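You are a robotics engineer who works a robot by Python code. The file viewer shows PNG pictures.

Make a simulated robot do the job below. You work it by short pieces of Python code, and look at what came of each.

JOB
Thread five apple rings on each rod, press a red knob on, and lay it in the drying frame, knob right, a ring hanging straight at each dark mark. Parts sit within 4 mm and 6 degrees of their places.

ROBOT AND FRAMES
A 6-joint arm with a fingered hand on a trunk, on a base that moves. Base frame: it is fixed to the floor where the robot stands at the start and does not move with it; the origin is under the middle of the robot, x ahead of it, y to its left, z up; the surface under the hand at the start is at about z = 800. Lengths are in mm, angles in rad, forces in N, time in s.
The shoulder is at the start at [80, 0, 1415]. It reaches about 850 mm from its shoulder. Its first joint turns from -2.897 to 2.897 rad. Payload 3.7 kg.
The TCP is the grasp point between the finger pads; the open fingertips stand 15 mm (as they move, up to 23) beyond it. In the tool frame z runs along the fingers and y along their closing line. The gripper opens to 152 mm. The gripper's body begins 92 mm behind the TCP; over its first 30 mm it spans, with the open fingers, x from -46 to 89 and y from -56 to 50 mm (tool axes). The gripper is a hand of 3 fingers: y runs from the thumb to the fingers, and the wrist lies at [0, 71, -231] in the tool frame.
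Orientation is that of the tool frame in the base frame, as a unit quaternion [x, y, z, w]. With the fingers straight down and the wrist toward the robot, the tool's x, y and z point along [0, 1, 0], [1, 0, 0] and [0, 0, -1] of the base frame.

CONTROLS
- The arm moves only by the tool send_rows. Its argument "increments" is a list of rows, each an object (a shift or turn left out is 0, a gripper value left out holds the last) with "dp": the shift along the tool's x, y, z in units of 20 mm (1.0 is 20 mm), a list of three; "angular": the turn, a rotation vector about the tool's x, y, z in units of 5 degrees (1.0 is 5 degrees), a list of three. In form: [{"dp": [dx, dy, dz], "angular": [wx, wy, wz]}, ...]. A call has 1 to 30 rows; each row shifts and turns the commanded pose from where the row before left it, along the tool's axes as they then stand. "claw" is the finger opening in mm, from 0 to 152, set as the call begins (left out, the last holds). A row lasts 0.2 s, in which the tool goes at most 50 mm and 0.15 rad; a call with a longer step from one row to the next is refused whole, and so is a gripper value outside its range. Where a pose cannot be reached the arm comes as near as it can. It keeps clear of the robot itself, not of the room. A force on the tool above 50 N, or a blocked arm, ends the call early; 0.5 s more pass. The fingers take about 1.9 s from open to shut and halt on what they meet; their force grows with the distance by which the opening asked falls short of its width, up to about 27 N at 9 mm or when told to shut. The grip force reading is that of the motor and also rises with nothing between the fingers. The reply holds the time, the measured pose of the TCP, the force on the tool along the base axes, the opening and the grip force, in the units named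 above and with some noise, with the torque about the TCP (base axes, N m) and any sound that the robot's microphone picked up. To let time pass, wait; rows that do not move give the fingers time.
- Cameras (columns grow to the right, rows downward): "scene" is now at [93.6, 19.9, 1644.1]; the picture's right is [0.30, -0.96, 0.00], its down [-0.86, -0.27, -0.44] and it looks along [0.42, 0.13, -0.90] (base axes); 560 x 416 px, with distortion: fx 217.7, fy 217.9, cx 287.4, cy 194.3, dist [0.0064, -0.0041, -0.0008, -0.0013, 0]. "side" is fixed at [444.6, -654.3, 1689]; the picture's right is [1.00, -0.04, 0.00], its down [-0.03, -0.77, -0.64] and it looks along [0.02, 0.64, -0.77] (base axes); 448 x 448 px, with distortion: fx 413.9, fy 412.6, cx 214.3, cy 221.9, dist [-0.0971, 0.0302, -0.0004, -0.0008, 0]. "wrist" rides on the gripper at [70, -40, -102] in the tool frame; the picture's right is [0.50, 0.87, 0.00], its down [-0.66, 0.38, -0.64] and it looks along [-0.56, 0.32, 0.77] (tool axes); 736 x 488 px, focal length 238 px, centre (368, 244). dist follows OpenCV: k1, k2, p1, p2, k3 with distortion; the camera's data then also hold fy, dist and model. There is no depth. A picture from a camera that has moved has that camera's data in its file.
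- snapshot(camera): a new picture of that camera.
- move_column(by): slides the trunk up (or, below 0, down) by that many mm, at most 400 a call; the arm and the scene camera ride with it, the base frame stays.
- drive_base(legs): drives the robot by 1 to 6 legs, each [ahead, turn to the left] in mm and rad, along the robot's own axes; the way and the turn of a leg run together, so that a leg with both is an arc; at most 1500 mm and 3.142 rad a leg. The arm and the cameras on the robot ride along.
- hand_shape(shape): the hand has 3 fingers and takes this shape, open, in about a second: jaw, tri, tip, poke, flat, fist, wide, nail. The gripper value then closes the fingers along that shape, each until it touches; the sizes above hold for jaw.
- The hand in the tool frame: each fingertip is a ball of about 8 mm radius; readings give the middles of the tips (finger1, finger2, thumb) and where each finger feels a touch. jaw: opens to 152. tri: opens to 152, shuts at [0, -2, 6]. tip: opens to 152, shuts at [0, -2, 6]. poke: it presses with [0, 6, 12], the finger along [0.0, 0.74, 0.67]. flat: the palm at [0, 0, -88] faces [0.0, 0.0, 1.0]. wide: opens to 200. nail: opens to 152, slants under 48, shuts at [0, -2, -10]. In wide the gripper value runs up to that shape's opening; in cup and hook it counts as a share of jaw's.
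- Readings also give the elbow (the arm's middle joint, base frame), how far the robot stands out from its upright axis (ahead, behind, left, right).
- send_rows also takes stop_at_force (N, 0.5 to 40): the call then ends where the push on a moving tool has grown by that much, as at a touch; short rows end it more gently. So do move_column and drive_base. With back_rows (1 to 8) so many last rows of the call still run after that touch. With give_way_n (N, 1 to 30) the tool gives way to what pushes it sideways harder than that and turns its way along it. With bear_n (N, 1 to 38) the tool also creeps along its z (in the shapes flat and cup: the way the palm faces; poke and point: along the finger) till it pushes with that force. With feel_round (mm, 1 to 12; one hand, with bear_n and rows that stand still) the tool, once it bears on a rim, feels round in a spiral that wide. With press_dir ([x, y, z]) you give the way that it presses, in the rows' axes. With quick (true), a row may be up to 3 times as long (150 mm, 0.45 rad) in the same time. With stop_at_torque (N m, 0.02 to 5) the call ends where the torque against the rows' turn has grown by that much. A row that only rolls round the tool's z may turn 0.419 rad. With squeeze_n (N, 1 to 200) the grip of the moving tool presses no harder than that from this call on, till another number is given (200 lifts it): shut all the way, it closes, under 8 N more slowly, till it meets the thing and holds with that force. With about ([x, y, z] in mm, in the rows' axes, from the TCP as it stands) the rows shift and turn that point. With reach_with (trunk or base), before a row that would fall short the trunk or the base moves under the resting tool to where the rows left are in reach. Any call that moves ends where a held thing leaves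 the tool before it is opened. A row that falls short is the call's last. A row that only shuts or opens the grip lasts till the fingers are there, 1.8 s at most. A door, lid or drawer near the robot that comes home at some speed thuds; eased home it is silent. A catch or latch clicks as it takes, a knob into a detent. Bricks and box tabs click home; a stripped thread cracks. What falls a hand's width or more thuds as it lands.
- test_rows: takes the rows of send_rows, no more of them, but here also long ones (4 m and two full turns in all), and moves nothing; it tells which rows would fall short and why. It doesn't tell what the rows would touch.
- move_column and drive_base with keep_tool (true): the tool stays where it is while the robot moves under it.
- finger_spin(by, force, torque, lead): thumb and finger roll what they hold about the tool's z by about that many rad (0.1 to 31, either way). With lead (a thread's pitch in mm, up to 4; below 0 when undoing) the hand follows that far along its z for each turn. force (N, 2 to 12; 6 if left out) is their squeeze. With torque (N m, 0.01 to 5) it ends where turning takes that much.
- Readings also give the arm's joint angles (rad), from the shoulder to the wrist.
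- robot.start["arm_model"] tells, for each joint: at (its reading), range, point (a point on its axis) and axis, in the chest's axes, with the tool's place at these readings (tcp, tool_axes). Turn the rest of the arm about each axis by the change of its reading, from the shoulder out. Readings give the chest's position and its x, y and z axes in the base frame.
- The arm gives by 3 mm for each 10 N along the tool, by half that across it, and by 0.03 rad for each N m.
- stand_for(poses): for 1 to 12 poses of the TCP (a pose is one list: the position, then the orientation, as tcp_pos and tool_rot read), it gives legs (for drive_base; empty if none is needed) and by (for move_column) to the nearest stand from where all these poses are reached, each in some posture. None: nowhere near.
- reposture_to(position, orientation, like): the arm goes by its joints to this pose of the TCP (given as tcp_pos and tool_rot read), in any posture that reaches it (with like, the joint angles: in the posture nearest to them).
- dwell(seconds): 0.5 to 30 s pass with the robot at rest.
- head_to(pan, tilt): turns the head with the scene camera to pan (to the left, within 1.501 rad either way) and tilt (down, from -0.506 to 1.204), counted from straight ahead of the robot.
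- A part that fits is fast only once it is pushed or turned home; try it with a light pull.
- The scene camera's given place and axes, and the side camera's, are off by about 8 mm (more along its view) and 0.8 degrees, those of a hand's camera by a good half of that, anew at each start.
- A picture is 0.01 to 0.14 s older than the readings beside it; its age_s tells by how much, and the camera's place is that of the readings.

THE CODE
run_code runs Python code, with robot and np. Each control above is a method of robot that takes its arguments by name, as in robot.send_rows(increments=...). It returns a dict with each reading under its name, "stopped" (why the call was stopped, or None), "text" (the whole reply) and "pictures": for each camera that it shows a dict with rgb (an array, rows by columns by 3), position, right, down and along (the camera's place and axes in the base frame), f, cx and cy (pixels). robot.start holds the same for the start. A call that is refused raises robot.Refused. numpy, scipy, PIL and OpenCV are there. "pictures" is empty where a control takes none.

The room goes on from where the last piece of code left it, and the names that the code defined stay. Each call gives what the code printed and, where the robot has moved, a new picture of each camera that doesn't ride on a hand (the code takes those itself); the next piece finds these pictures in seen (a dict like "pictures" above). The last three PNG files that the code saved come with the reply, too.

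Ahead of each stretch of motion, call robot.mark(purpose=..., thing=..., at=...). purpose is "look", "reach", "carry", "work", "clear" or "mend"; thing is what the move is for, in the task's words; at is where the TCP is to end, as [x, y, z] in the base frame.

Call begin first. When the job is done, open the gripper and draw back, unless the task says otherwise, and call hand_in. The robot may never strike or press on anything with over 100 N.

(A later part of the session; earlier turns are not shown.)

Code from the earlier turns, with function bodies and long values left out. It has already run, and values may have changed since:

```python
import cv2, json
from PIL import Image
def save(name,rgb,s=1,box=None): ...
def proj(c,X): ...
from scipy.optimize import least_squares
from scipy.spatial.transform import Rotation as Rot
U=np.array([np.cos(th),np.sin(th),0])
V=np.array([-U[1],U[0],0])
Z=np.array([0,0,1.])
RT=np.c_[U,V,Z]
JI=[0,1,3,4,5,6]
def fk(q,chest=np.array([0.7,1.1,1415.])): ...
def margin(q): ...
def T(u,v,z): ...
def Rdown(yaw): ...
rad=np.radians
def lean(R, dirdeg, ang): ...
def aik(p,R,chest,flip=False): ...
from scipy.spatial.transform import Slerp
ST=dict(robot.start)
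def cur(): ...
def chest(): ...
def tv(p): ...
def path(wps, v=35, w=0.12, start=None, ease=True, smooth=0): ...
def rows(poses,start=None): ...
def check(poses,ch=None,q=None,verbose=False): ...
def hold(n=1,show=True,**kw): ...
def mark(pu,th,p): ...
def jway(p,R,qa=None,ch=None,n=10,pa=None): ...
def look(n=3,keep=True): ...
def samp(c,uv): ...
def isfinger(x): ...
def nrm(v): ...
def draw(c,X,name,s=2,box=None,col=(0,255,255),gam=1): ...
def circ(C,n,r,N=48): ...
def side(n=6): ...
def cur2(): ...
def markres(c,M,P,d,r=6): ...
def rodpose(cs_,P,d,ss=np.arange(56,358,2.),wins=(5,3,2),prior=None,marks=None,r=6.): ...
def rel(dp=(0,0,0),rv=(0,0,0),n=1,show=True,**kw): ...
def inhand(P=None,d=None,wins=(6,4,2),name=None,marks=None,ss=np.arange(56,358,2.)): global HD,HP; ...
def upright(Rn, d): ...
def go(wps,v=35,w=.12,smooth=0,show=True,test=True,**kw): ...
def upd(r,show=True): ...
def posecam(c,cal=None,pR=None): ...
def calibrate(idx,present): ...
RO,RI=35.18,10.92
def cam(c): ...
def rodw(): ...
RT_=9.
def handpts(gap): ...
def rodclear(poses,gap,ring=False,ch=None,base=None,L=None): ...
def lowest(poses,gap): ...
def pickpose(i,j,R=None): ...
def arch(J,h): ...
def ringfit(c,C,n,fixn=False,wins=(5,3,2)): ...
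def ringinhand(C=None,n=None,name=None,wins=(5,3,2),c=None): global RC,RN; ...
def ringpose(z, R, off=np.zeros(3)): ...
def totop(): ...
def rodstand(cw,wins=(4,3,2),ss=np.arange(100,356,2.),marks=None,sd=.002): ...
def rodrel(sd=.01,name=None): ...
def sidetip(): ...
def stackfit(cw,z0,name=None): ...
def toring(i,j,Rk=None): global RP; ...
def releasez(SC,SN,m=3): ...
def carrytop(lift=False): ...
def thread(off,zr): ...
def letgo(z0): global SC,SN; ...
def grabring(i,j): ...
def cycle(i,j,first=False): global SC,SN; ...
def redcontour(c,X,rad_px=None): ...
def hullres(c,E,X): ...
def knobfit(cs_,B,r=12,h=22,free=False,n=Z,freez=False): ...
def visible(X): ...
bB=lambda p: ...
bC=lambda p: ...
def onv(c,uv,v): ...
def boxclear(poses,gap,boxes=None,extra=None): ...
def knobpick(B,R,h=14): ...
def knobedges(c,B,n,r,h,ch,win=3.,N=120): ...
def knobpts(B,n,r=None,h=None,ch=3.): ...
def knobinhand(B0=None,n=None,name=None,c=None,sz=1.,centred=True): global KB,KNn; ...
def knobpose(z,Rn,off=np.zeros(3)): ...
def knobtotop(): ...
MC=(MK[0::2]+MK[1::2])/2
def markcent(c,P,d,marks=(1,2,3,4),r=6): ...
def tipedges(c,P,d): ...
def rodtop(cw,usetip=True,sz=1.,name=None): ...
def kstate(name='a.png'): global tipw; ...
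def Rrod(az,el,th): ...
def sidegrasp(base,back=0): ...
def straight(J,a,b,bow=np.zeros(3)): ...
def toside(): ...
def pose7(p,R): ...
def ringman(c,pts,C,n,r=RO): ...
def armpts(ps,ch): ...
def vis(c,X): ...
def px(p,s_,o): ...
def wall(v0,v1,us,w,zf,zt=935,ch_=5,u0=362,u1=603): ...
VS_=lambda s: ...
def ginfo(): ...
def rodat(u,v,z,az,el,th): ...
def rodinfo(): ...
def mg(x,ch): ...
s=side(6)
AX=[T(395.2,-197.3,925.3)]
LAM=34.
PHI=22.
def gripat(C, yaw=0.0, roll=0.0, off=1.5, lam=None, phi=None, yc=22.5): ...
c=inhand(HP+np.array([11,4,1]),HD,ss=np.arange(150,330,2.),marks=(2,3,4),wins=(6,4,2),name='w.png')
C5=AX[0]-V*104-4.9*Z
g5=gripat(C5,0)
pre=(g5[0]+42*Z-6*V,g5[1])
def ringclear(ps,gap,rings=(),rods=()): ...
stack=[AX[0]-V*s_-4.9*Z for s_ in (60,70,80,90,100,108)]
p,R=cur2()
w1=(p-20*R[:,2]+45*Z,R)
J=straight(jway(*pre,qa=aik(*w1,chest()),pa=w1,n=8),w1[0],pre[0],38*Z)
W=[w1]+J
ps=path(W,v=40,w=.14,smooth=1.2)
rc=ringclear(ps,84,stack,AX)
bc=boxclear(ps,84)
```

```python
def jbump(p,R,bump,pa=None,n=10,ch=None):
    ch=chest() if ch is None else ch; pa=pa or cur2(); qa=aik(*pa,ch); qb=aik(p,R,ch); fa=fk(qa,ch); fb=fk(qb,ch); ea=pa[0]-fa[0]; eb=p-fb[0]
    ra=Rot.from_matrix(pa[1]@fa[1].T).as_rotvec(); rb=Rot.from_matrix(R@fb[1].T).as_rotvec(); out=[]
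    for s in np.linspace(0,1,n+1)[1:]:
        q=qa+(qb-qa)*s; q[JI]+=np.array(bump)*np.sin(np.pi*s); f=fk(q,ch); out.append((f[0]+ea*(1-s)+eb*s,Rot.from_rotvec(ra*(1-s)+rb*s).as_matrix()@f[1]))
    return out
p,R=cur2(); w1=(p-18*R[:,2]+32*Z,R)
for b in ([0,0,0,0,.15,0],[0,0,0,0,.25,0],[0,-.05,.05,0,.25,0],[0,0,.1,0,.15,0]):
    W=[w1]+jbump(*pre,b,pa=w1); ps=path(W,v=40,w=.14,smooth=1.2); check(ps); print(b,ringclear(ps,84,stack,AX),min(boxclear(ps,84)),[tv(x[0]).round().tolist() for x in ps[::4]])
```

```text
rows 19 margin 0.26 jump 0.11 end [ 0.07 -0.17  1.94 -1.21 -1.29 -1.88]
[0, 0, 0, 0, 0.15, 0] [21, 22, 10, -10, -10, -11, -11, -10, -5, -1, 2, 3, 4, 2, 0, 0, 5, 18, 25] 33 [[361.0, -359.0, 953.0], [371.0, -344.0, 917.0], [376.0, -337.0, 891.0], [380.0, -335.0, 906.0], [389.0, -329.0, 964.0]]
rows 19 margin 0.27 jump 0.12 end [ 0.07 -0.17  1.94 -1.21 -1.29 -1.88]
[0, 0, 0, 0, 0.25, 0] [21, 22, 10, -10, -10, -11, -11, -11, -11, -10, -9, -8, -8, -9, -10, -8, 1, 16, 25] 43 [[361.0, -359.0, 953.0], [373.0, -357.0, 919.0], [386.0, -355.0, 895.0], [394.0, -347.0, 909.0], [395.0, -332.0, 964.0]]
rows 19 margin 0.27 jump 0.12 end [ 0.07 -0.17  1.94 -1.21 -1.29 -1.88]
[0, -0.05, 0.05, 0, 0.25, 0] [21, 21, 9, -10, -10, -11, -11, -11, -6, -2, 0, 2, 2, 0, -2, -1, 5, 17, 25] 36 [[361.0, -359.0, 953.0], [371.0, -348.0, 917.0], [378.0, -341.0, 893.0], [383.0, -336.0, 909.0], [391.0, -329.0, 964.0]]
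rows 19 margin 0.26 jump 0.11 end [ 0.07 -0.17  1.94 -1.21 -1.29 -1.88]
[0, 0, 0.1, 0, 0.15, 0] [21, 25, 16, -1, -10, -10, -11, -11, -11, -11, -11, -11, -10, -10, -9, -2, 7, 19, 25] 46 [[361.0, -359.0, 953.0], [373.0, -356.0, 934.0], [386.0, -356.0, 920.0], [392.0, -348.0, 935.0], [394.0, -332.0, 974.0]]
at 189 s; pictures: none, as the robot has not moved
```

```python
def pmargin(ps,ch=None):
    ch=chest() if ch is None else ch; m=9; qp=None; j=0
    for x in ps:
        q=aik(*x,ch)
        if q is None: return -9,9
        m=min(m,margin(q)); j=max(j,0 if qp is None else np.abs(q-qp).max()); qp=q
    return round(float(m),2),round(float(j),2)
p,R=cur2(); w1=(p-18*R[:,2]+32*Z,R); Rm=Slerp([0,1],Rot.from_matrix([R,pre[1]]))(.5).as_matrix()
for dz in (0,15):
  for ld,la in ((130,0),(130,12),(130,20),(100,15),(170,15)):
    via=(T(375,-345,1000+dz),lean(Rm,ld,la)); W=[w1,via,pre]; ps=path(W,v=40,w=.14,smooth=1.5); print(dz,ld,la,len(ps),pmargin(ps),min(ringclear(ps,84,stack,AX)),min(boxclear(ps,84)))
```

```text
0 130 0 19 (0.2, 0.12) 20 64
0 130 12 19 (0.23, 0.13) 21 63
0 130 20 19 (0.24, 0.14) 16 61
0 100 15 19 (0.22, 0.13) 20 63
0 170 15 19 (0.23, 0.14) 21 62
15 130 0 19 (0.18, 0.13) 20 64
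15 130 12 19 (0.22, 0.14) 21 64
15 130 20 19 (0.24, 0.14) 21 64
15 100 15 19 (0.22, 0.14) 21 64
15 170 15 19 (0.22, 0.14) 21 64
at 189 s; pictures: none, as the robot has not moved
```

```python
W=[w1,(T(375,-345,1000),Rm),pre]
mark('reach','apple ring',g5[0]); r=go(W,v=40,w=.14,smooth=1.5,claw=84)
c=look(); save('w.png',c['rgb'],2)
s=side(6); save('s.png',s['rgb'],6,(170,200,300,420))
```

```text
t 193.3 stop: None tcp [ 395.6 -323.4  995.6] F [0.0, 0.4, -0.7] gap 83.2 gf 0.0 q [ 0.08 -0.17  1.94 -1.21 -1.29 -1.88] cz 1471.1
at 193 s; pictures: scene, side, w.png, s.png
```

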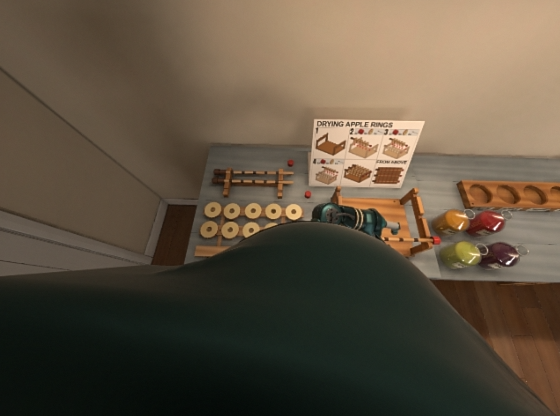

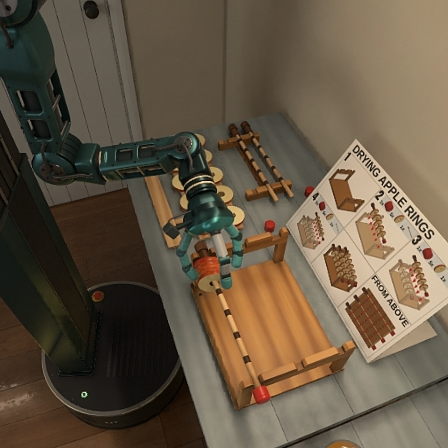

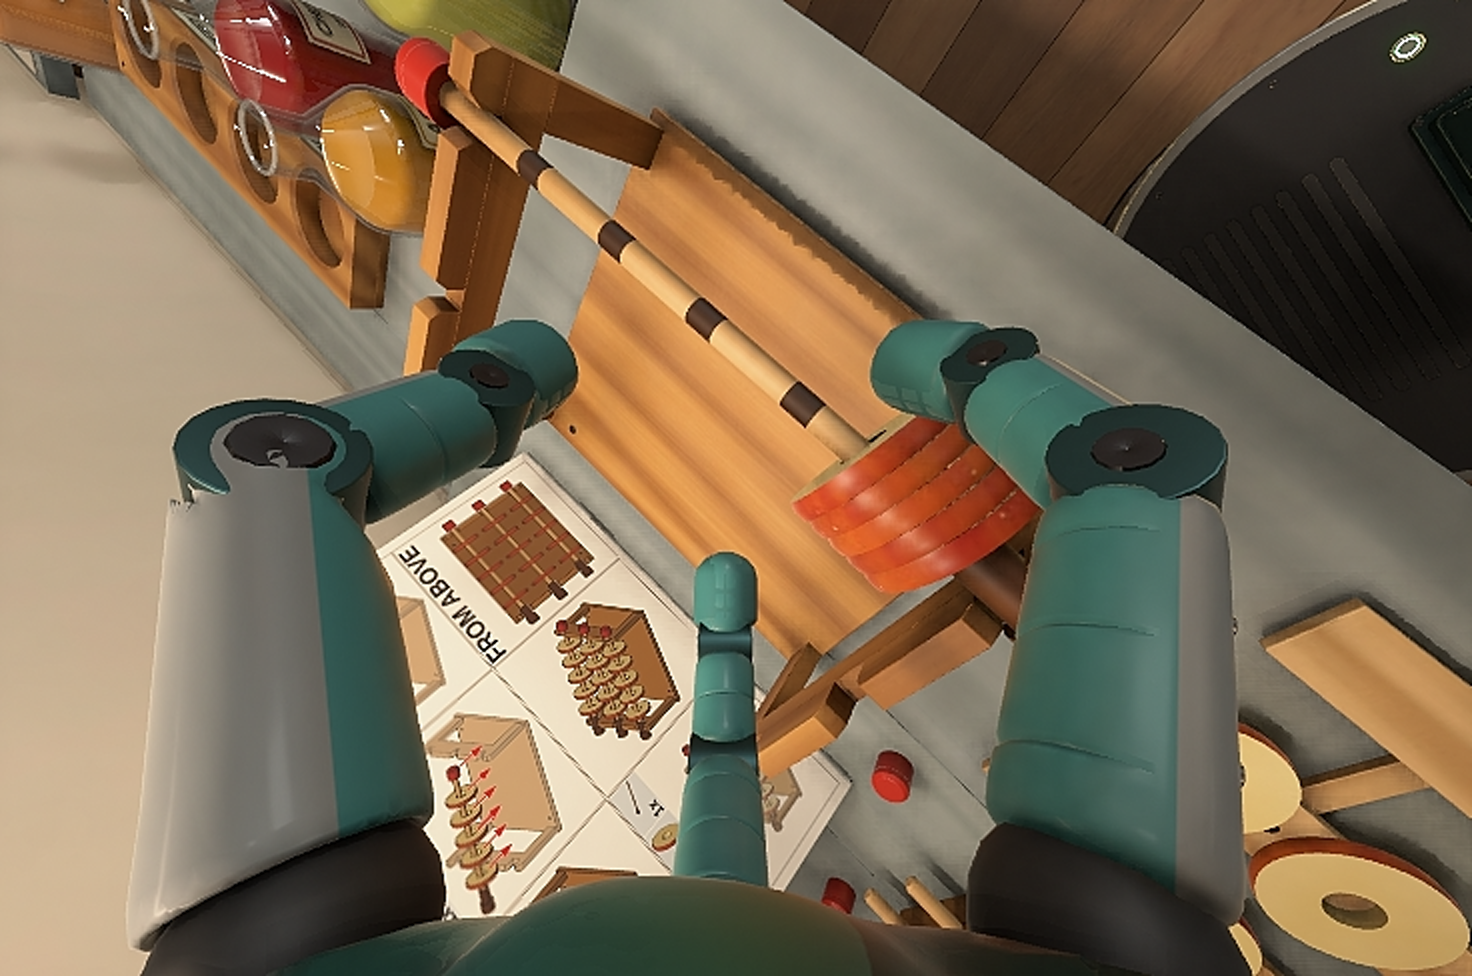

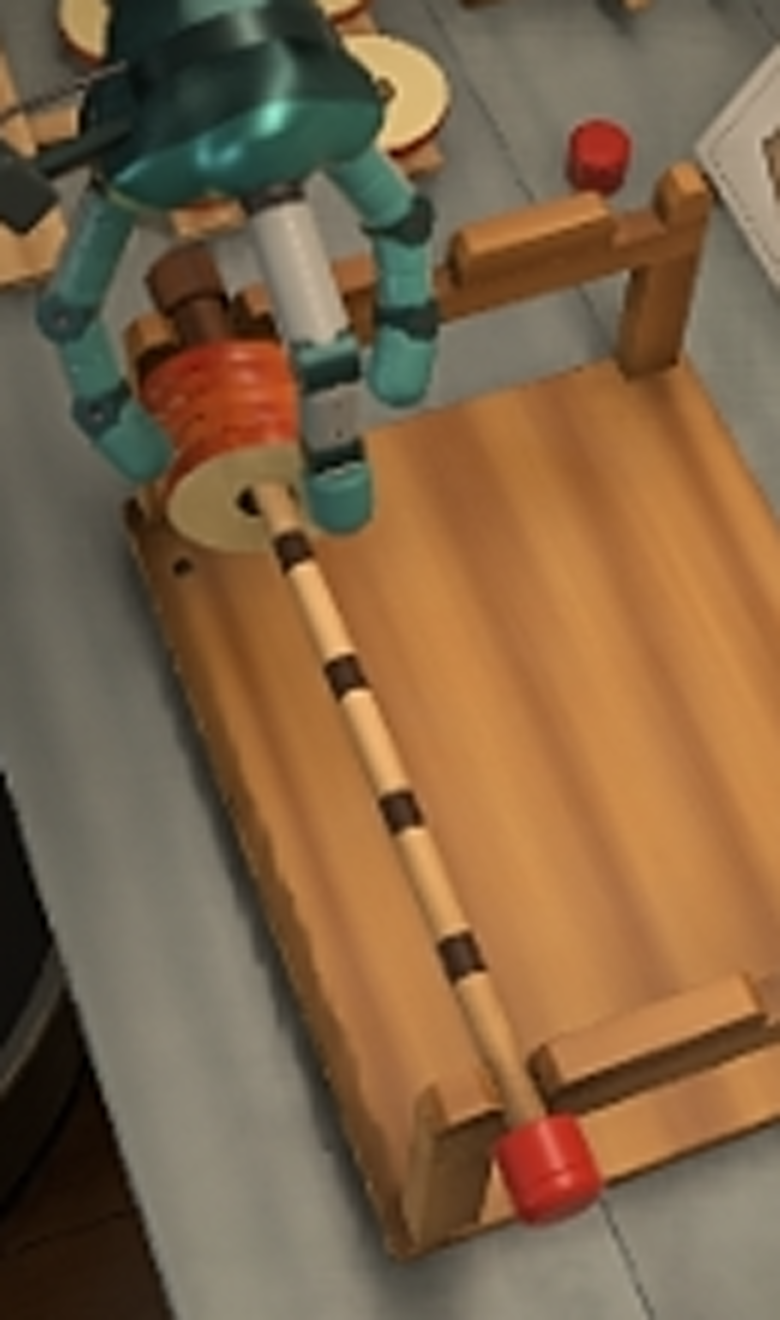

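```python
def hpose(P,d,x):
    l=nrm(np.cross(Z,d)); u_=np.cross(d,l); C=P+d*x[0]+l*x[1]+u_*x[2]
    n=np.cos(rad(x[4]))*(np.cos(rad(x[3]))*d+np.sin(rad(x[3]))*l)+np.sin(rad(x[4]))*u_; return C,n
def hedges(c,C,n,win,faces=(1,),N=90):
    a_=nrm(np.cross(Z,n)); b_=np.cross(n,a_); out=[]; O=c['position']
    for f in faces:
        Cf=C+f*n*RT_/2; fv=(O-Cf)@n*f>0
        for t in np.linspace(0,2*np.pi,N,endpoint=False):
            e=np.cos(t)*a_+np.sin(t)*b_; X=Cf+RO*e; v=nrm(O-X); rim=v@e
            if (X-O)@c['along']<20 or abs(rim)<.06 or (rim<0 and not fv): continue
            tg=np.cross(n,e); m=nrm(np.cross(tg,v))          # direction across the edge, square to the view
            if rim>0:
                if m@(n*f)<0: m=-m                           # from the rim outward over the edge
            elif m@e<0: m=-m                                 # from the face outward
            ts=np.linspace(-win,win,41); uv=proj(c,X+ts[:,None]*m); x=samp(c,uv)
            if x.min()<0 or isfinger(x).any(): continue
            step=np.linalg.norm(uv[-1]-uv[0])/40; k=max(1,int(round(.8/step)))
            if k>12: continue
            if rim>0:
                g_=(x[:,0]-x[:,1])/(x[:,0]+x[:,1]+10); dd=g_[:-2*k]-g_[2*k:]; i=np.argmax(dd)
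                if dd[i]<.09 or g_[max(0,i-k):i+1].max()<.38: continue
            else:
                g_=(x[:,0]-x[:,1])/(x[:,0]+x[:,1]+10); dd=g_[2*k:]-g_[:-2*k]; i=np.argmax(dd)
                if dd[i]<.06 or g_[max(0,i-k):i+1].min()>.14 or x[i,1]<50: continue
            if i==0 or i==len(dd)-1: continue
            lo=max(0,i-k); hi=min(len(dd),i+k+1); wv=np.clip(dd[lo:hi]-.5*dd[i],0,None); ii=(np.arange(lo,hi)*wv).sum()/wv.sum()+k
            out.append((*[np.interp(ii,np.arange(41),uv[:,j]) for j in(0,1)],f,t,rim>0))
    return np.array(out).reshape(-1,5)
def hres(c,E,C,n):
    a_=nrm(np.cross(Z,n)); b_=np.cross(n,a_); dt=np.linspace(-.35,.35,15)
    t=E[:,3][:,None]+dt; X=C+(E[:,2][:,None,None]*RT_/2)*n+RO*(np.cos(t)[...,None]*a_+np.sin(t)[...,None]*b_)
    uv=proj(c,X.reshape(-1,3)).reshape(len(E),15,2); q=E[:,None,:2]; A=uv[:,:-1]; B_=uv[:,1:]; D=B_-A
    tt=np.clip(((q-A)*D).sum(2)/((D*D).sum(2)+1e-9),0,1); ds=np.linalg.norm(A+tt[...,None]*D-q,axis=2); j=ds.argmin(1); i=np.arange(len(E))
    return ds[i,j]*np.sign(D[i,j,0]*(q[:,0,1]-A[i,j,1])-D[i,j,1]*(q[:,0,0]-A[i,j,0]))
def hangfit(c,P,d,x0,faces=(1,),wins=(4,3,2,1.5),sd=(1.,1.,3.),name=None,show=True):
    x=np.array(x0,float)
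    for win in wins:
        E=hedges(c,*hpose(P,d,x),win,faces)
        if len(E)<6: print('few edges',len(E)); return x,None
        xs=x.copy(); f=lambda y:np.r_[hres(c,E,*hpose(P,d,y))/.35,(y[0]-xs[0])/20,y[1]/sd[0]*2,(y[2]+4.9)/sd[1]*2,(y[3]-xs[3])/40,y[4]/sd[2]*2]
        s_=least_squares(f,x,loss='cauchy' if win<3 else 'soft_l1'); x=s_.x
    rs=np.abs(s_.fun[:len(E)])*.35; cov=np.linalg.inv(s_.jac.T@s_.jac); info=(len(E),int(E[:,4].sum()),round(float(np.median(rs)),2),np.sqrt(np.diag(cov))[[0,3]].round(1).tolist())
    if show: print('ring s %.1f lat %.1f up %.1f yaw %.1f pitch %.1f'%tuple(x),info)
    if name:
        C,n=hpose(P,d,x); u0,v0=proj(c,C)[0].astype(int); box=(max(0,u0-100),max(0,v0-85),min(736,u0+100),min(488,v0+85))
        im=draw(c,np.r_[circ(C+n*4.5,n,RO,90),circ(C-n*4.5,n,RO,45)],None,5,box)
        for e in E: cv2.circle(im,tuple(((e[:2]-box[:2]+.5)*5-.5).round().astype(int).tolist()),2,(0,255,0) if e[4] else (0,0,255),-1)
        Image.fromarray(im).save(name)
    return x,info
def axfit(cw,A,marks=(1,2,3,4),ss=np.arange(112,328,2.)):
    P,d,info=rodpose([cw],A,-V,ss=ss,wins=(4,3,2),marks=marks,prior=lambda P,d:np.r_[(d@U)/.01,d[2]/.01]); return P,d,info
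cw=cam(c); P,d,info=axfit(cw,AX[0]); print(tv(P),d@RT,info)
x,info=hangfit(cw,P,d,[101,0,-4.9,8,0],name='a.png',wins=(6,4,3,2,1.5))
```

```text
[ 395.2 -197.8  922.4] [ 0.00362673 -0.99998001  0.0051786 ] ([184], [40], 0.08)
ring s 100.3 lat 0.0 up -4.9 yaw -11.9 pitch 0.9 (19, 17, 0.03, [0.2, 0.2])
at 193 s; pictures: a.png
```

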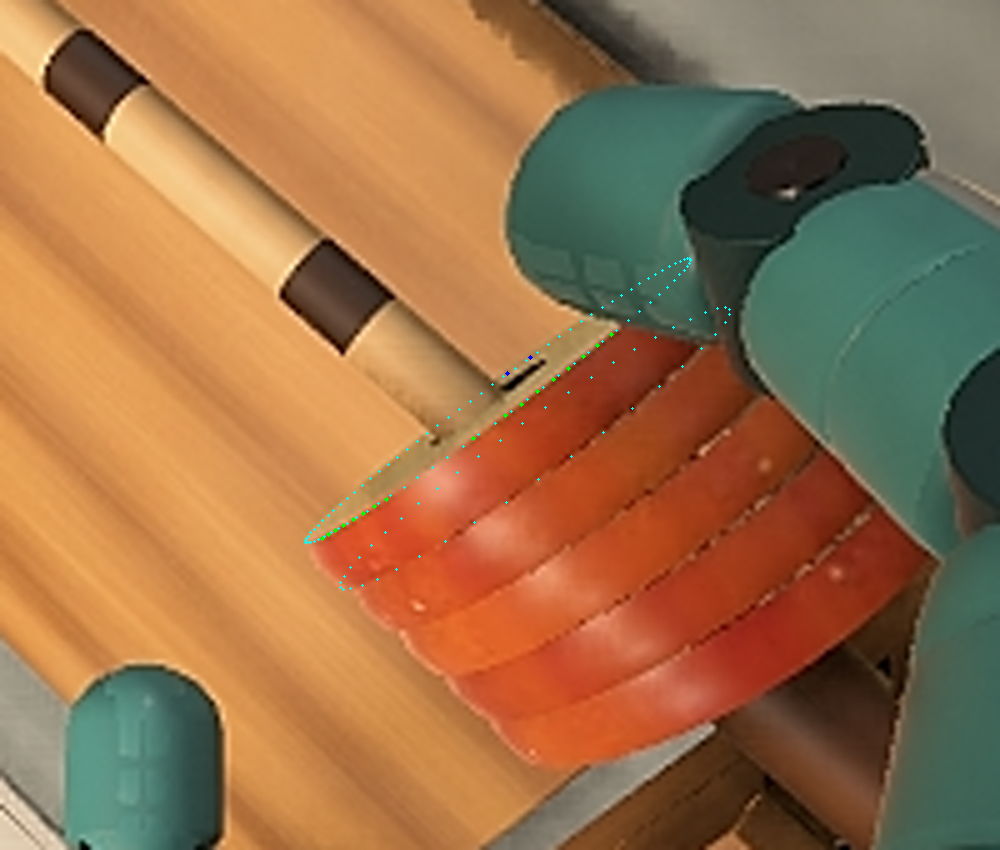

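```python
AX[0]=P; AD=[d]
def tipsinfo(C,n):
    p,R=cur2(); l=nrm(np.cross(Z,n)); o=[]
    for t in ST['fingertips'][:2]:
        X=p+R@np.array(t)-C; o.append([round(float(X@n),1),round(float(X@l),1),round(float(X[2]),1),round(float(np.hypot(X@l,X[2])-RO),1)])
    print('tips (along, lat, up, off rim)',o,'thumb',tv(p+R@np.array(ST['fingertips'][2]))); return np.array(o)
C,n=hpose(P,d,x); g=gripat(C,x[3],off=2.0)
r=go([(g[0]+14*Z,g[1]),g],v=14,claw=87)
c=look(); cw=cam(c); P,d,info=axfit(cw,AX[0]); print(tv(P),d@RT,info)
x,info=hangfit(cw,P,d,x,name='a.png'); tipsinfo(*hpose(P,d,x)); save('w.png',c['rgb'],2)
```

```text
t 194.7 stop: None tcp [ 390.9 -316.1  952. ] F [-0.3, 0.9, 0.0] gap 86.3 gf 0.0 q [ 0.02 -0.07  1.67 -1.29 -1.48 -1.63] cz 1471.1
[ 394.8 -197.1  924.9] [ 2.95787041e-03 -9.99995265e-01 -8.48732685e-04] ([166], [40], 0.11)
ring s 100.2 lat -0.6 up -5.1 yaw -11.9 pitch 0.7 (19, 19, 0.07, [0.3, 0.2])
tips (along, lat, up, off rim) [[0.4, -43.5, 12.5, 10.1], [1.0, 45.4, 13.0, 12.0]] thumb [ 382.6 -360.9  975.6]
at 195 s; pictures: scene, side, a.png, w.png
```

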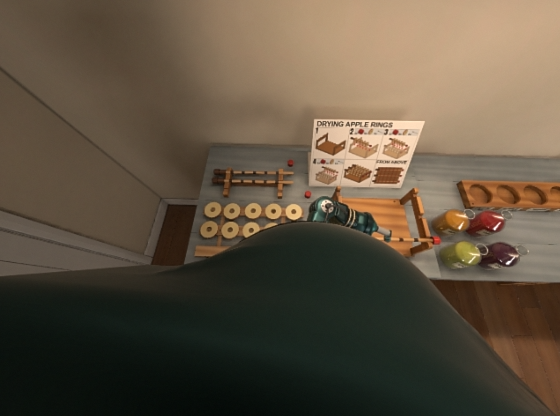

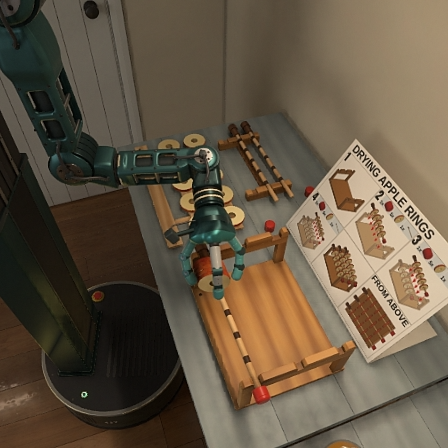

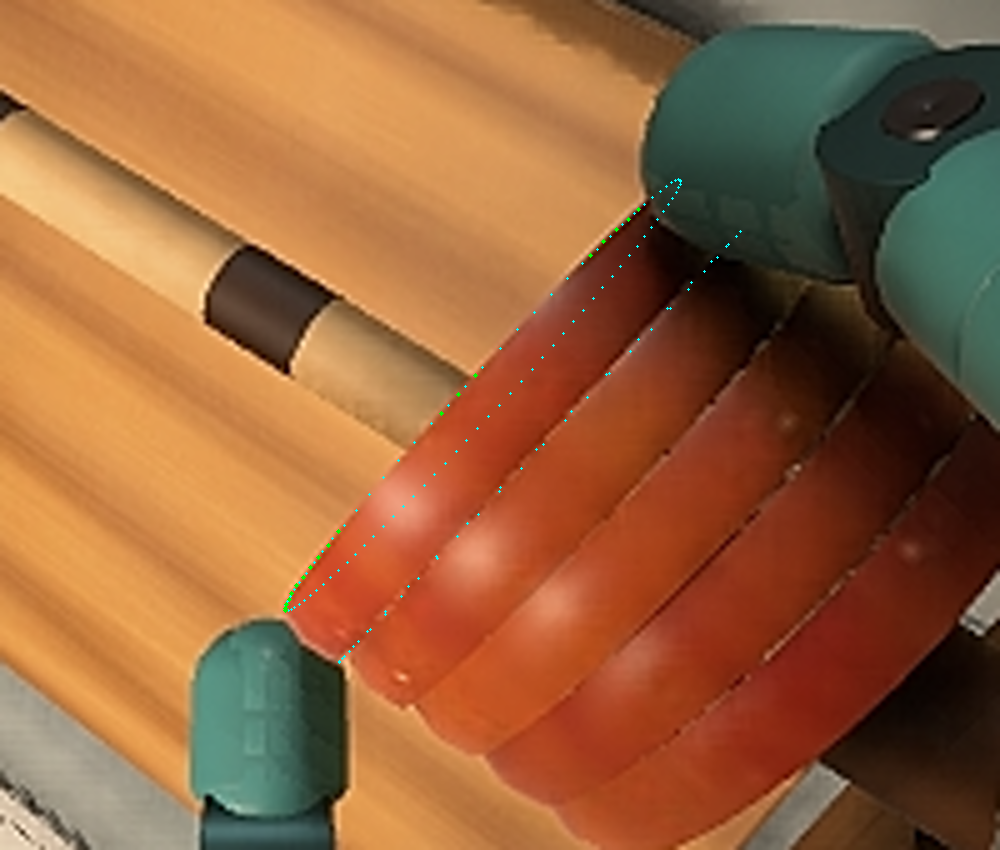

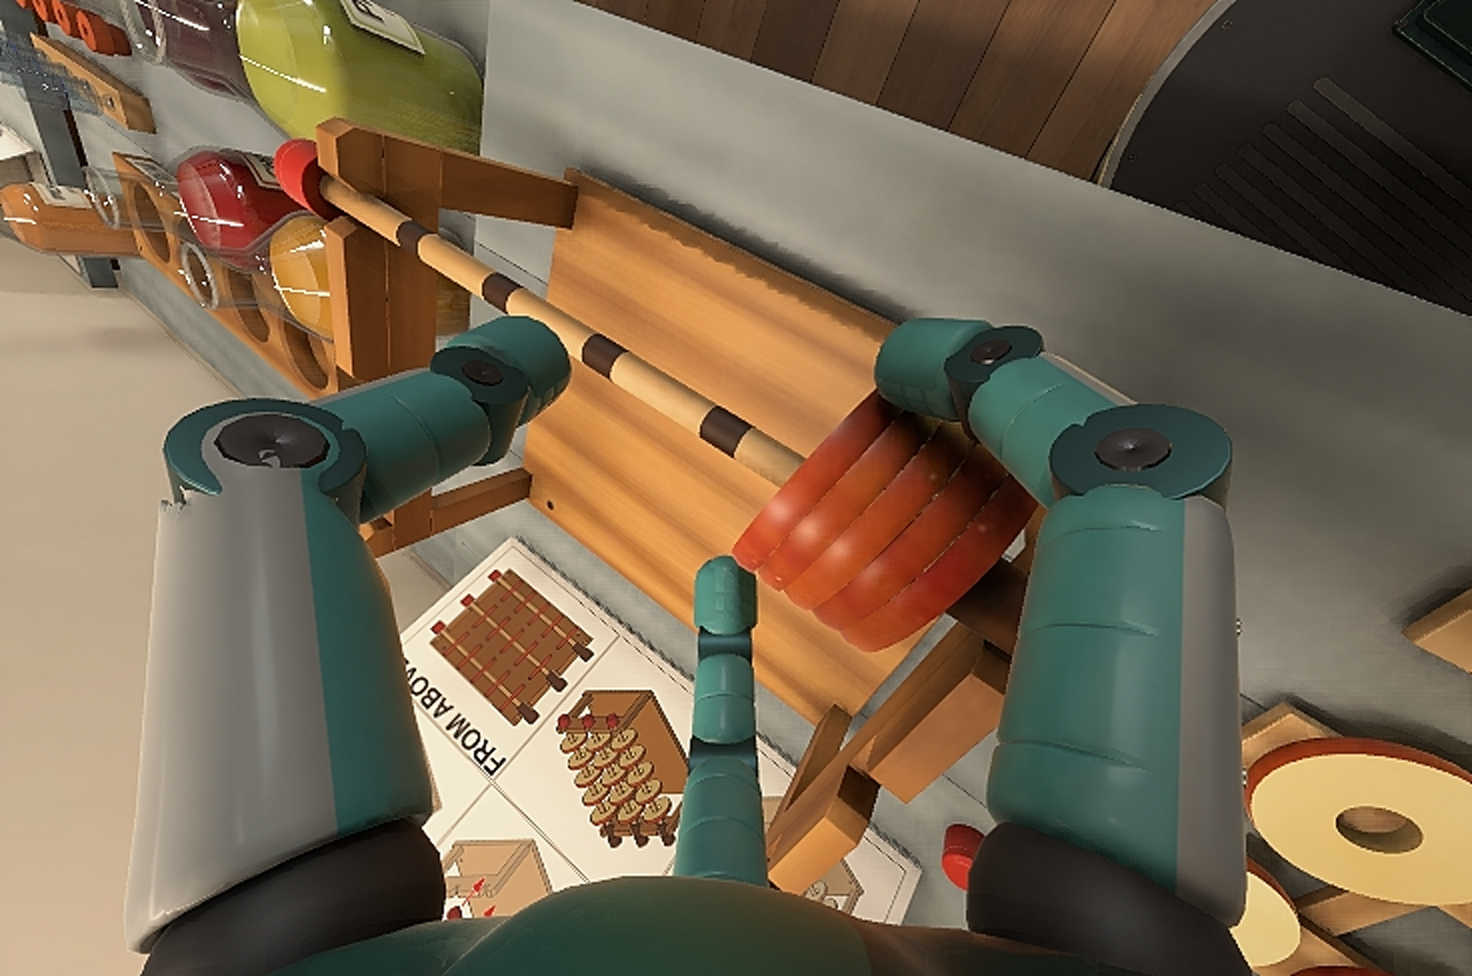

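```python
r=hold(1,claw=0,squeeze_n=3); print(ST['fingertips'])
c=look(); cw=cam(c); P,d,info=axfit(cw,AX[0]); print(tv(P),d@RT,info)
x,info=hangfit(cw,P,d,x,name='a.png'); tipsinfo(*hpose(P,d,x)); save('w.png',c['rgb'],2)
```

```text
t 199.9 stop: None tcp [ 391.  -316.1  952.2] F [1.1, 0.2, -0.3] gap 36.9 gf 2.8 q [ 0.02 -0.07  1.68 -1.29 -1.48 -1.63] cz 1471.1
   > mean force: [-0.11, -0.01, -0.03]
   > touch: [[33.1, 23.3, 7.3], [-32.6, 23.3, 7.7], -]
[[39.3, 23.1, 6.0], [-39.0, 22.4, 6.1], [0.2, -5.5, 5.3]]
[ 394.7 -197.3  925. ] [ 2.60264473e-03 -9.99996321e-01  7.63922486e-04] ([164], [32], 0.09)
ring s 101.2 lat 0.0 up -4.9 yaw -11.3 pitch 0.1 (11, 11, 0.06, [0.4, 0.3])
tips (along, lat, up, off rim) [[1.3, -39.2, 14.0, 6.4], [2.7, 39.1, 14.2, 6.4]] thumb [ 389.9 -322.9  950.8]
at 203 s; pictures: scene, side, a.png, w.png
```

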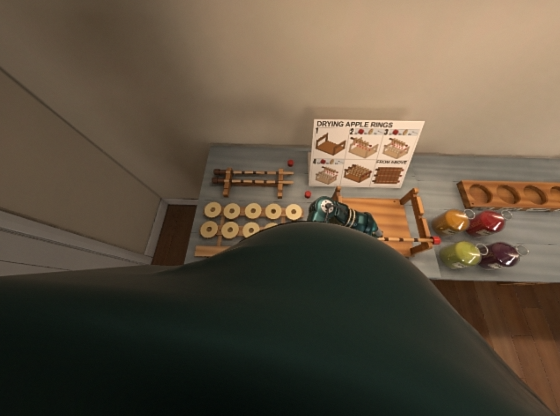

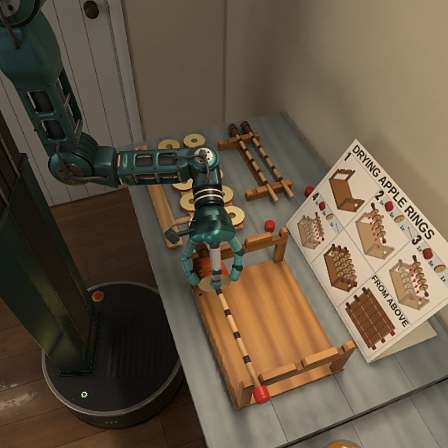

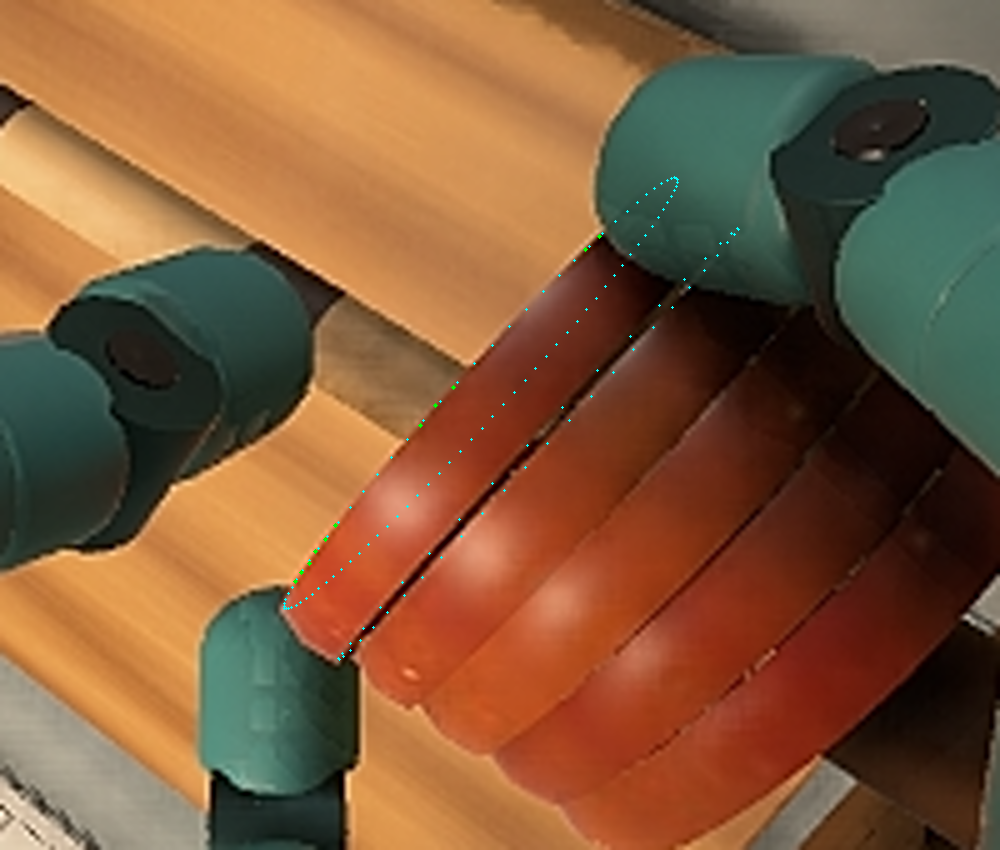

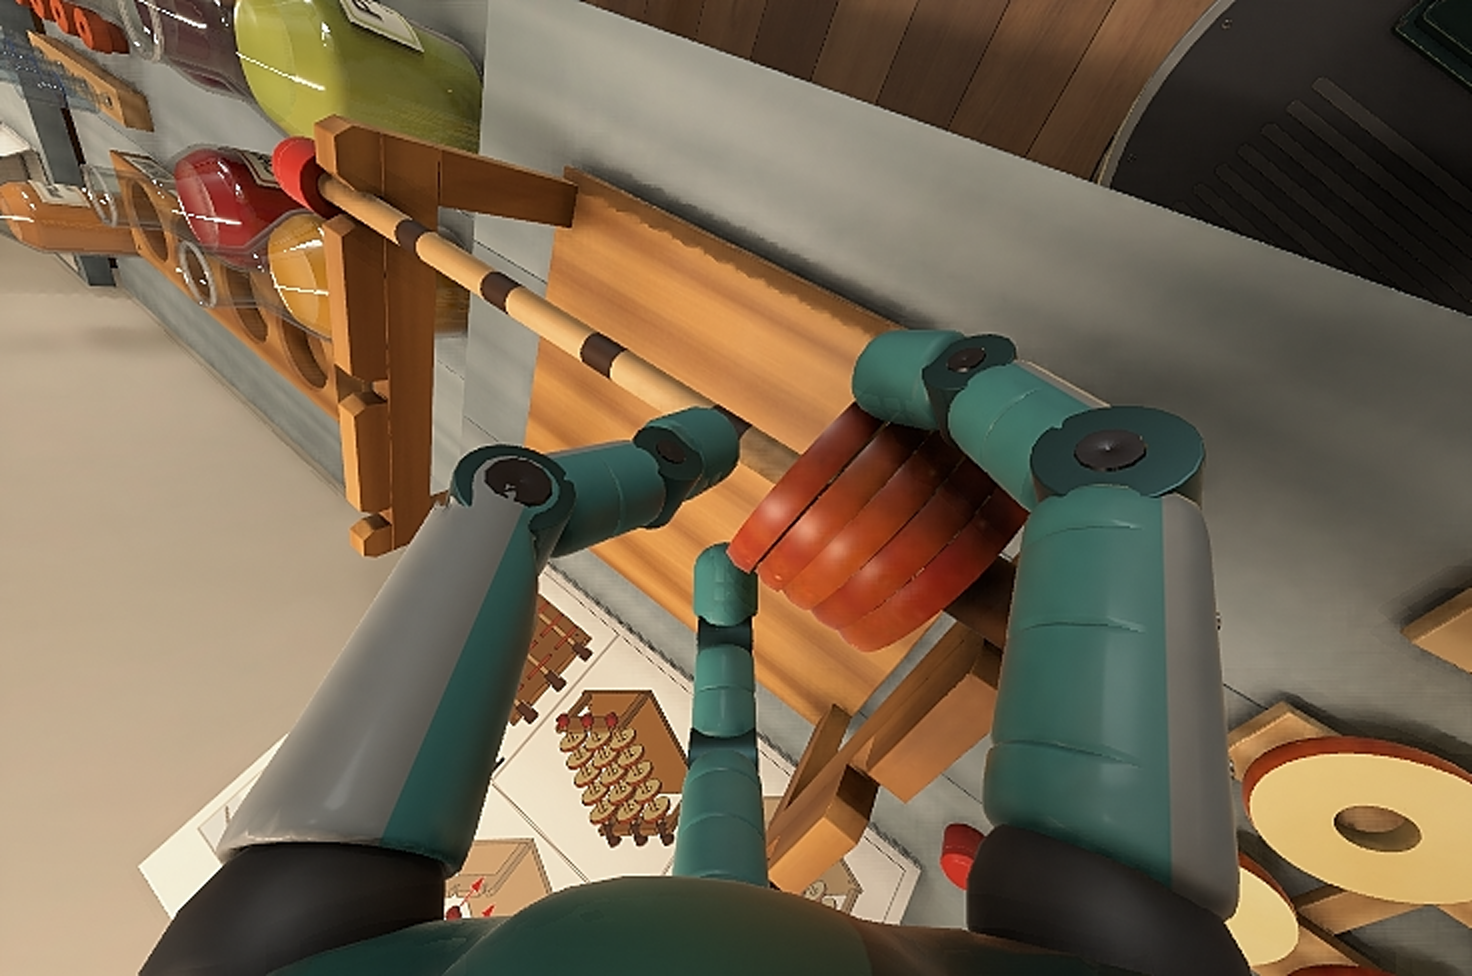

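```python
def slide(m,x,P,d,lift=2.5,v=36):
    p,R=cur2(); C,n=hpose(P,d,x); Ct=R.T@(C-p); Qz=Rot.from_rotvec(Z*rad(-x[3])).as_matrix(); R1=Qz@R
    at=lambda s_,up,RR_:(hpose(P,d,[s_,0,-4.9+up,0,0])[0]-RR_@Ct,RR_)
    s1=MC[m]; sg=np.sign(s1-x[0]); L_=abs(s1-x[0]); Rh=Rot.from_rotvec(Z*rad(-x[3]*.35)).as_matrix()@R
    W=[at(x[0]+sg*min(8,L_/3),lift,Rh),at(x[0]+sg*min(26,L_*.6),lift,R1),at(s1-sg*min(6,L_/5),lift*.8,R1),at(s1,0,R1)]
    ps=path(W[:2],v=12,w=.08,ease=False); ps+=path(W[2:3],v=v,start=ps[-1],ease=False); ps+=path(W[3:],v=8,start=ps[-1],ease=False)
    mark('carry','apple ring',W[-1][0]); rw=rows(ps,(p,R)); t=robot.test_rows(increments=rw)['text']; assert 'fall short' not in t,t
    return upd(robot.send_rows(increments=rw))
AX[0]=P; AD=[d]
r=slide(4,x,P,d)
c=look(); cw=cam(c); save('w.png',c['rgb'],2)
P2,d2,info=axfit(cw,AX[0],marks=(1,2,3),ss=np.arange(112,280,2.)); print(tv(P2),d2@RT,info)
x,info=hangfit(cw,P,d,[MC[4],0,-4.9,0,0],faces=(1,-1),name='a.png'); tipsinfo(*hpose(P,d,x))
```

```text
t 208.0 stop: None tcp [ 394.1 -506.   953.2] F [0.2, -0.3, -0.4] gap 36.9 gf 2.8 q [ 0.58  0.16  1.4  -1.16 -0.76 -1.87] cz 1472.0
   > touch: [[32.7, 23.5, 6.7], [-33.1, 24.4, 8.5], -]
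[ 394.9 -195.7  925.1] [ 1.94034143e-03 -9.99997863e-01  7.13226333e-04] ([71], [20], 0.08)
ring s 290.3 lat 0.1 up -4.9 yaw -0.1 pitch 0.1 (35, 35, 0.1, [0.3, 0.3])
tips (along, lat, up, off rim) [[0.9, -41.1, 14.7, 8.5], [2.9, 37.2, 15.1, 4.9]] thumb [ 393.2 -512.5  951.6]
at 211 s; pictures: scene, side, w.png, a.png
```

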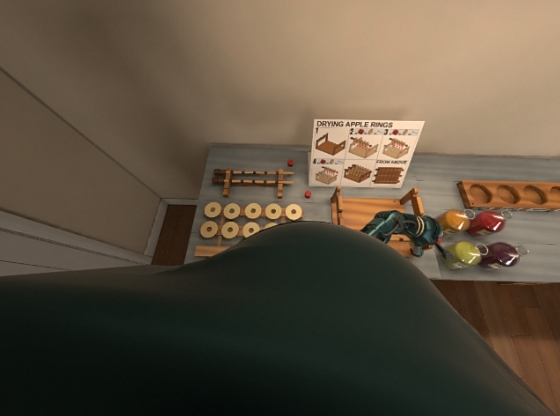

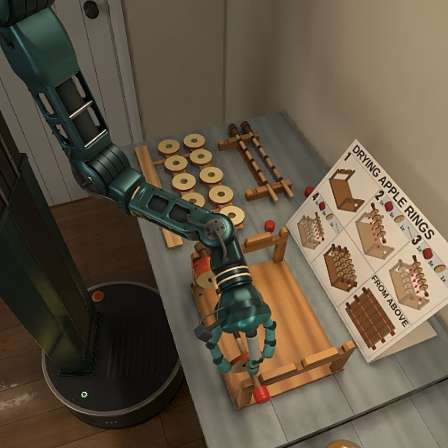

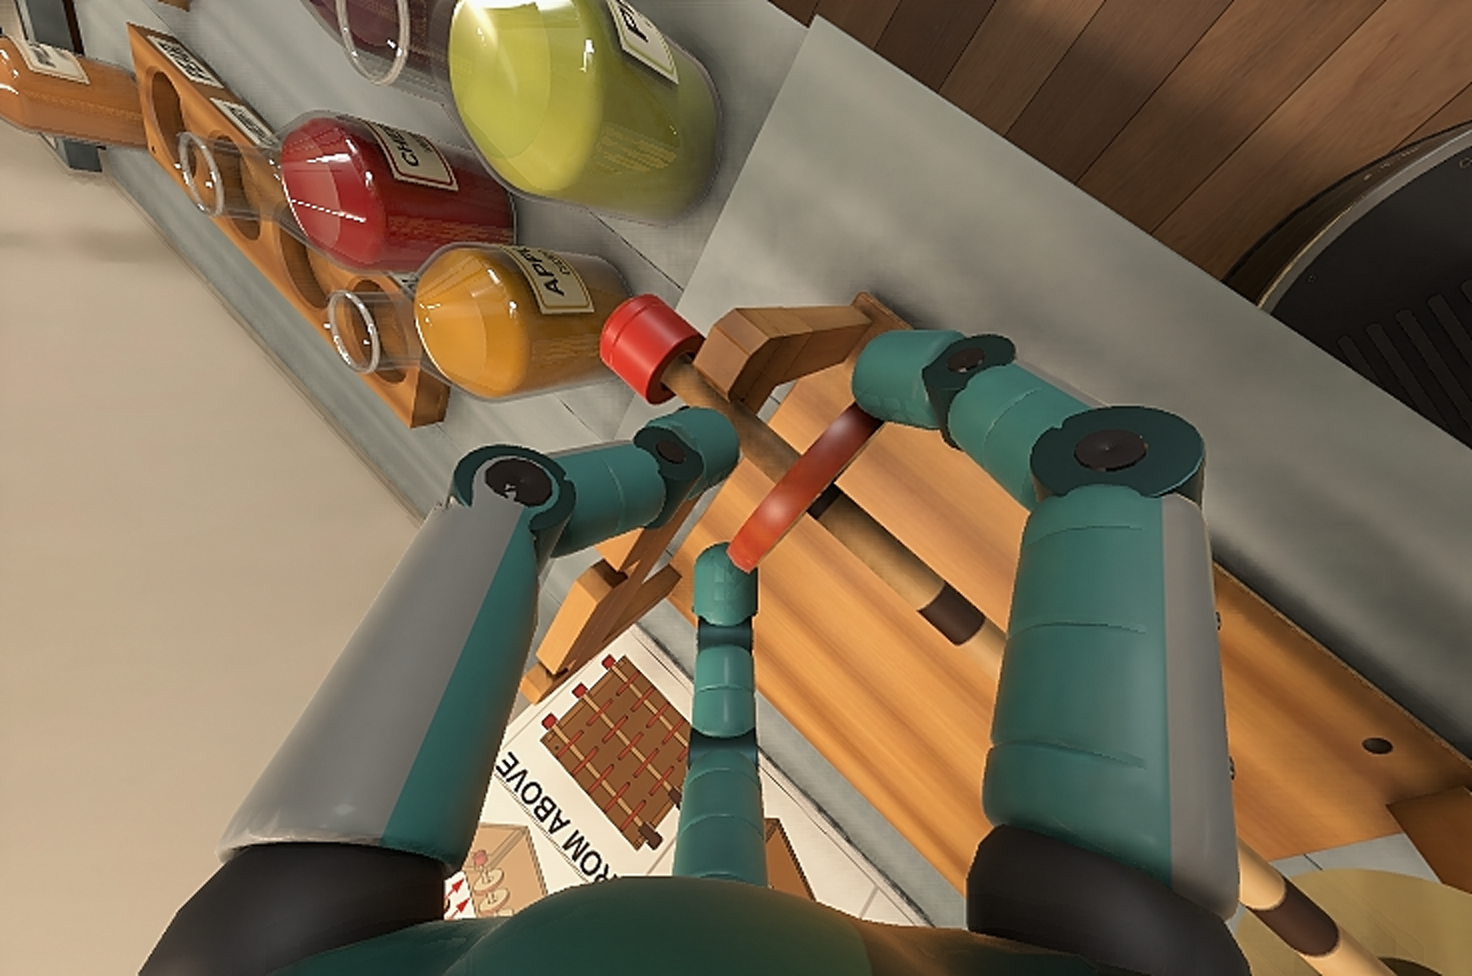

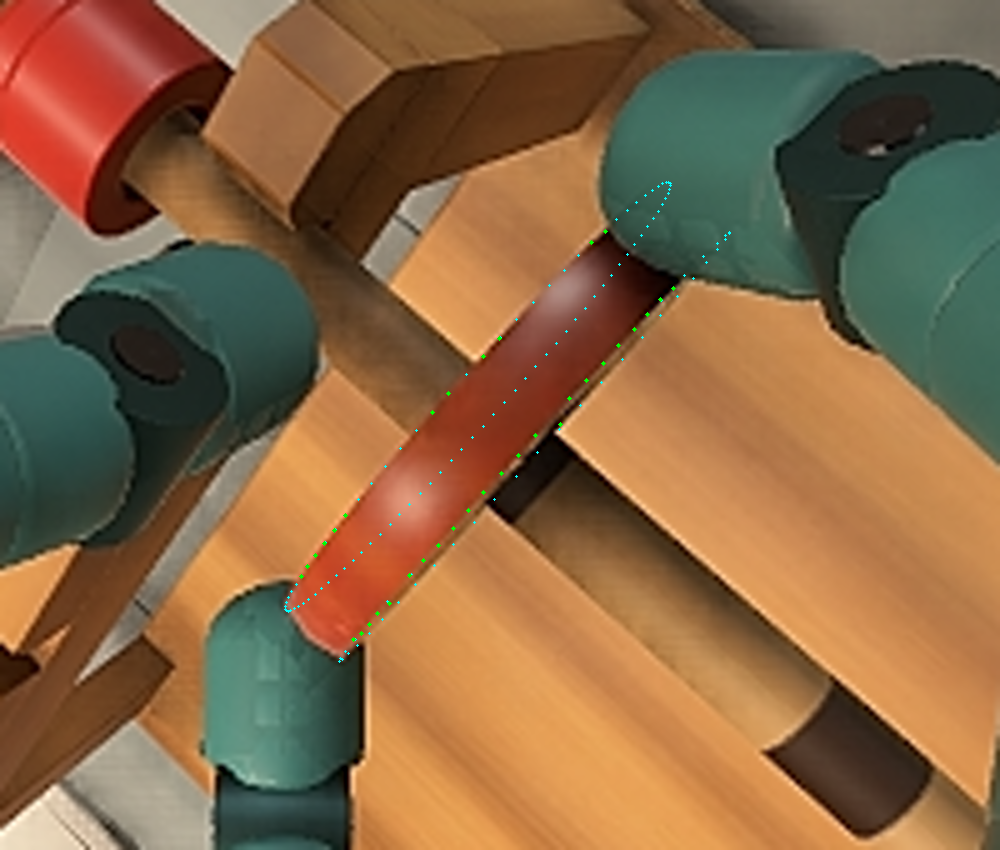

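```python
def meas(k,x0,faces=(1,),name='a.png',marks=(0,1,2,3,4),skip=(),sd=(2.5,1.5,3.)):
    c=look(); cw=cam(c); ss=np.array([s_ for s_ in np.arange(58,326,2.) if all(abs(s_-a_)>9 for a_ in list(skip)+[x0[0]])])
    P,d,info=rodpose([cw],AX[k],AD[k],ss=ss,wins=(4,3,2),marks=marks,prior=lambda P,d:np.r_[(d-AD[k])[:2]@np.array([[U[0],0],[U[1],0]])/.004,(d-AD[k])[2]/.004])
    print('rod',tv(P),(d@RT).round(4),info)
    x,inf=hangfit(cw,P,d,x0,faces=faces,name=name,sd=sd); return c,P,d,x,inf
c,P,d,x,inf=meas(0,x,(1,-1),marks=(1,2,3,4))
mark('clear','apple ring',cur()[0]); r=hold(1,claw=88); print(ST['fingertips'])
c,P,d,x,inf=meas(0,x,(1,-1),marks=(1,2,3,4)); save('w.png',c['rgb'],2)
```

```text
rod [ 394.8 -195.6  925.4] [ 0.0029 -1.     -0.0013] ([85], [23], 0.08)
ring s 292.2 lat 0.4 up -4.8 yaw -0.2 pitch 0.6 (36, 35, 0.09, [0.2, 0.2])
t 215.2 stop: None tcp [ 394.1 -506.   953.2] F [0.5, 0.7, -0.2] gap 87.2 gf 0.1 q [ 0.58  0.16  1.4  -1.16 -0.76 -1.87] cz 1472.0
   > mean force: [0.07, -0.21, -0.2]
[[44.8, 26.6, 6.3], [-44.7, 27.1, 5.6], [-0.1, -52.2, 7.0]]
rod [ 395.  -195.7  924.5] [ 0.0019 -1.      0.0019] ([100], [23], 0.08)
ring s 291.4 lat 1.5 up -5.4 yaw 0.0 pitch -0.4 (47, 47, 0.14, [0.3, 0.3])
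at 215 s; pictures: scene, side, a.png, w.png
```

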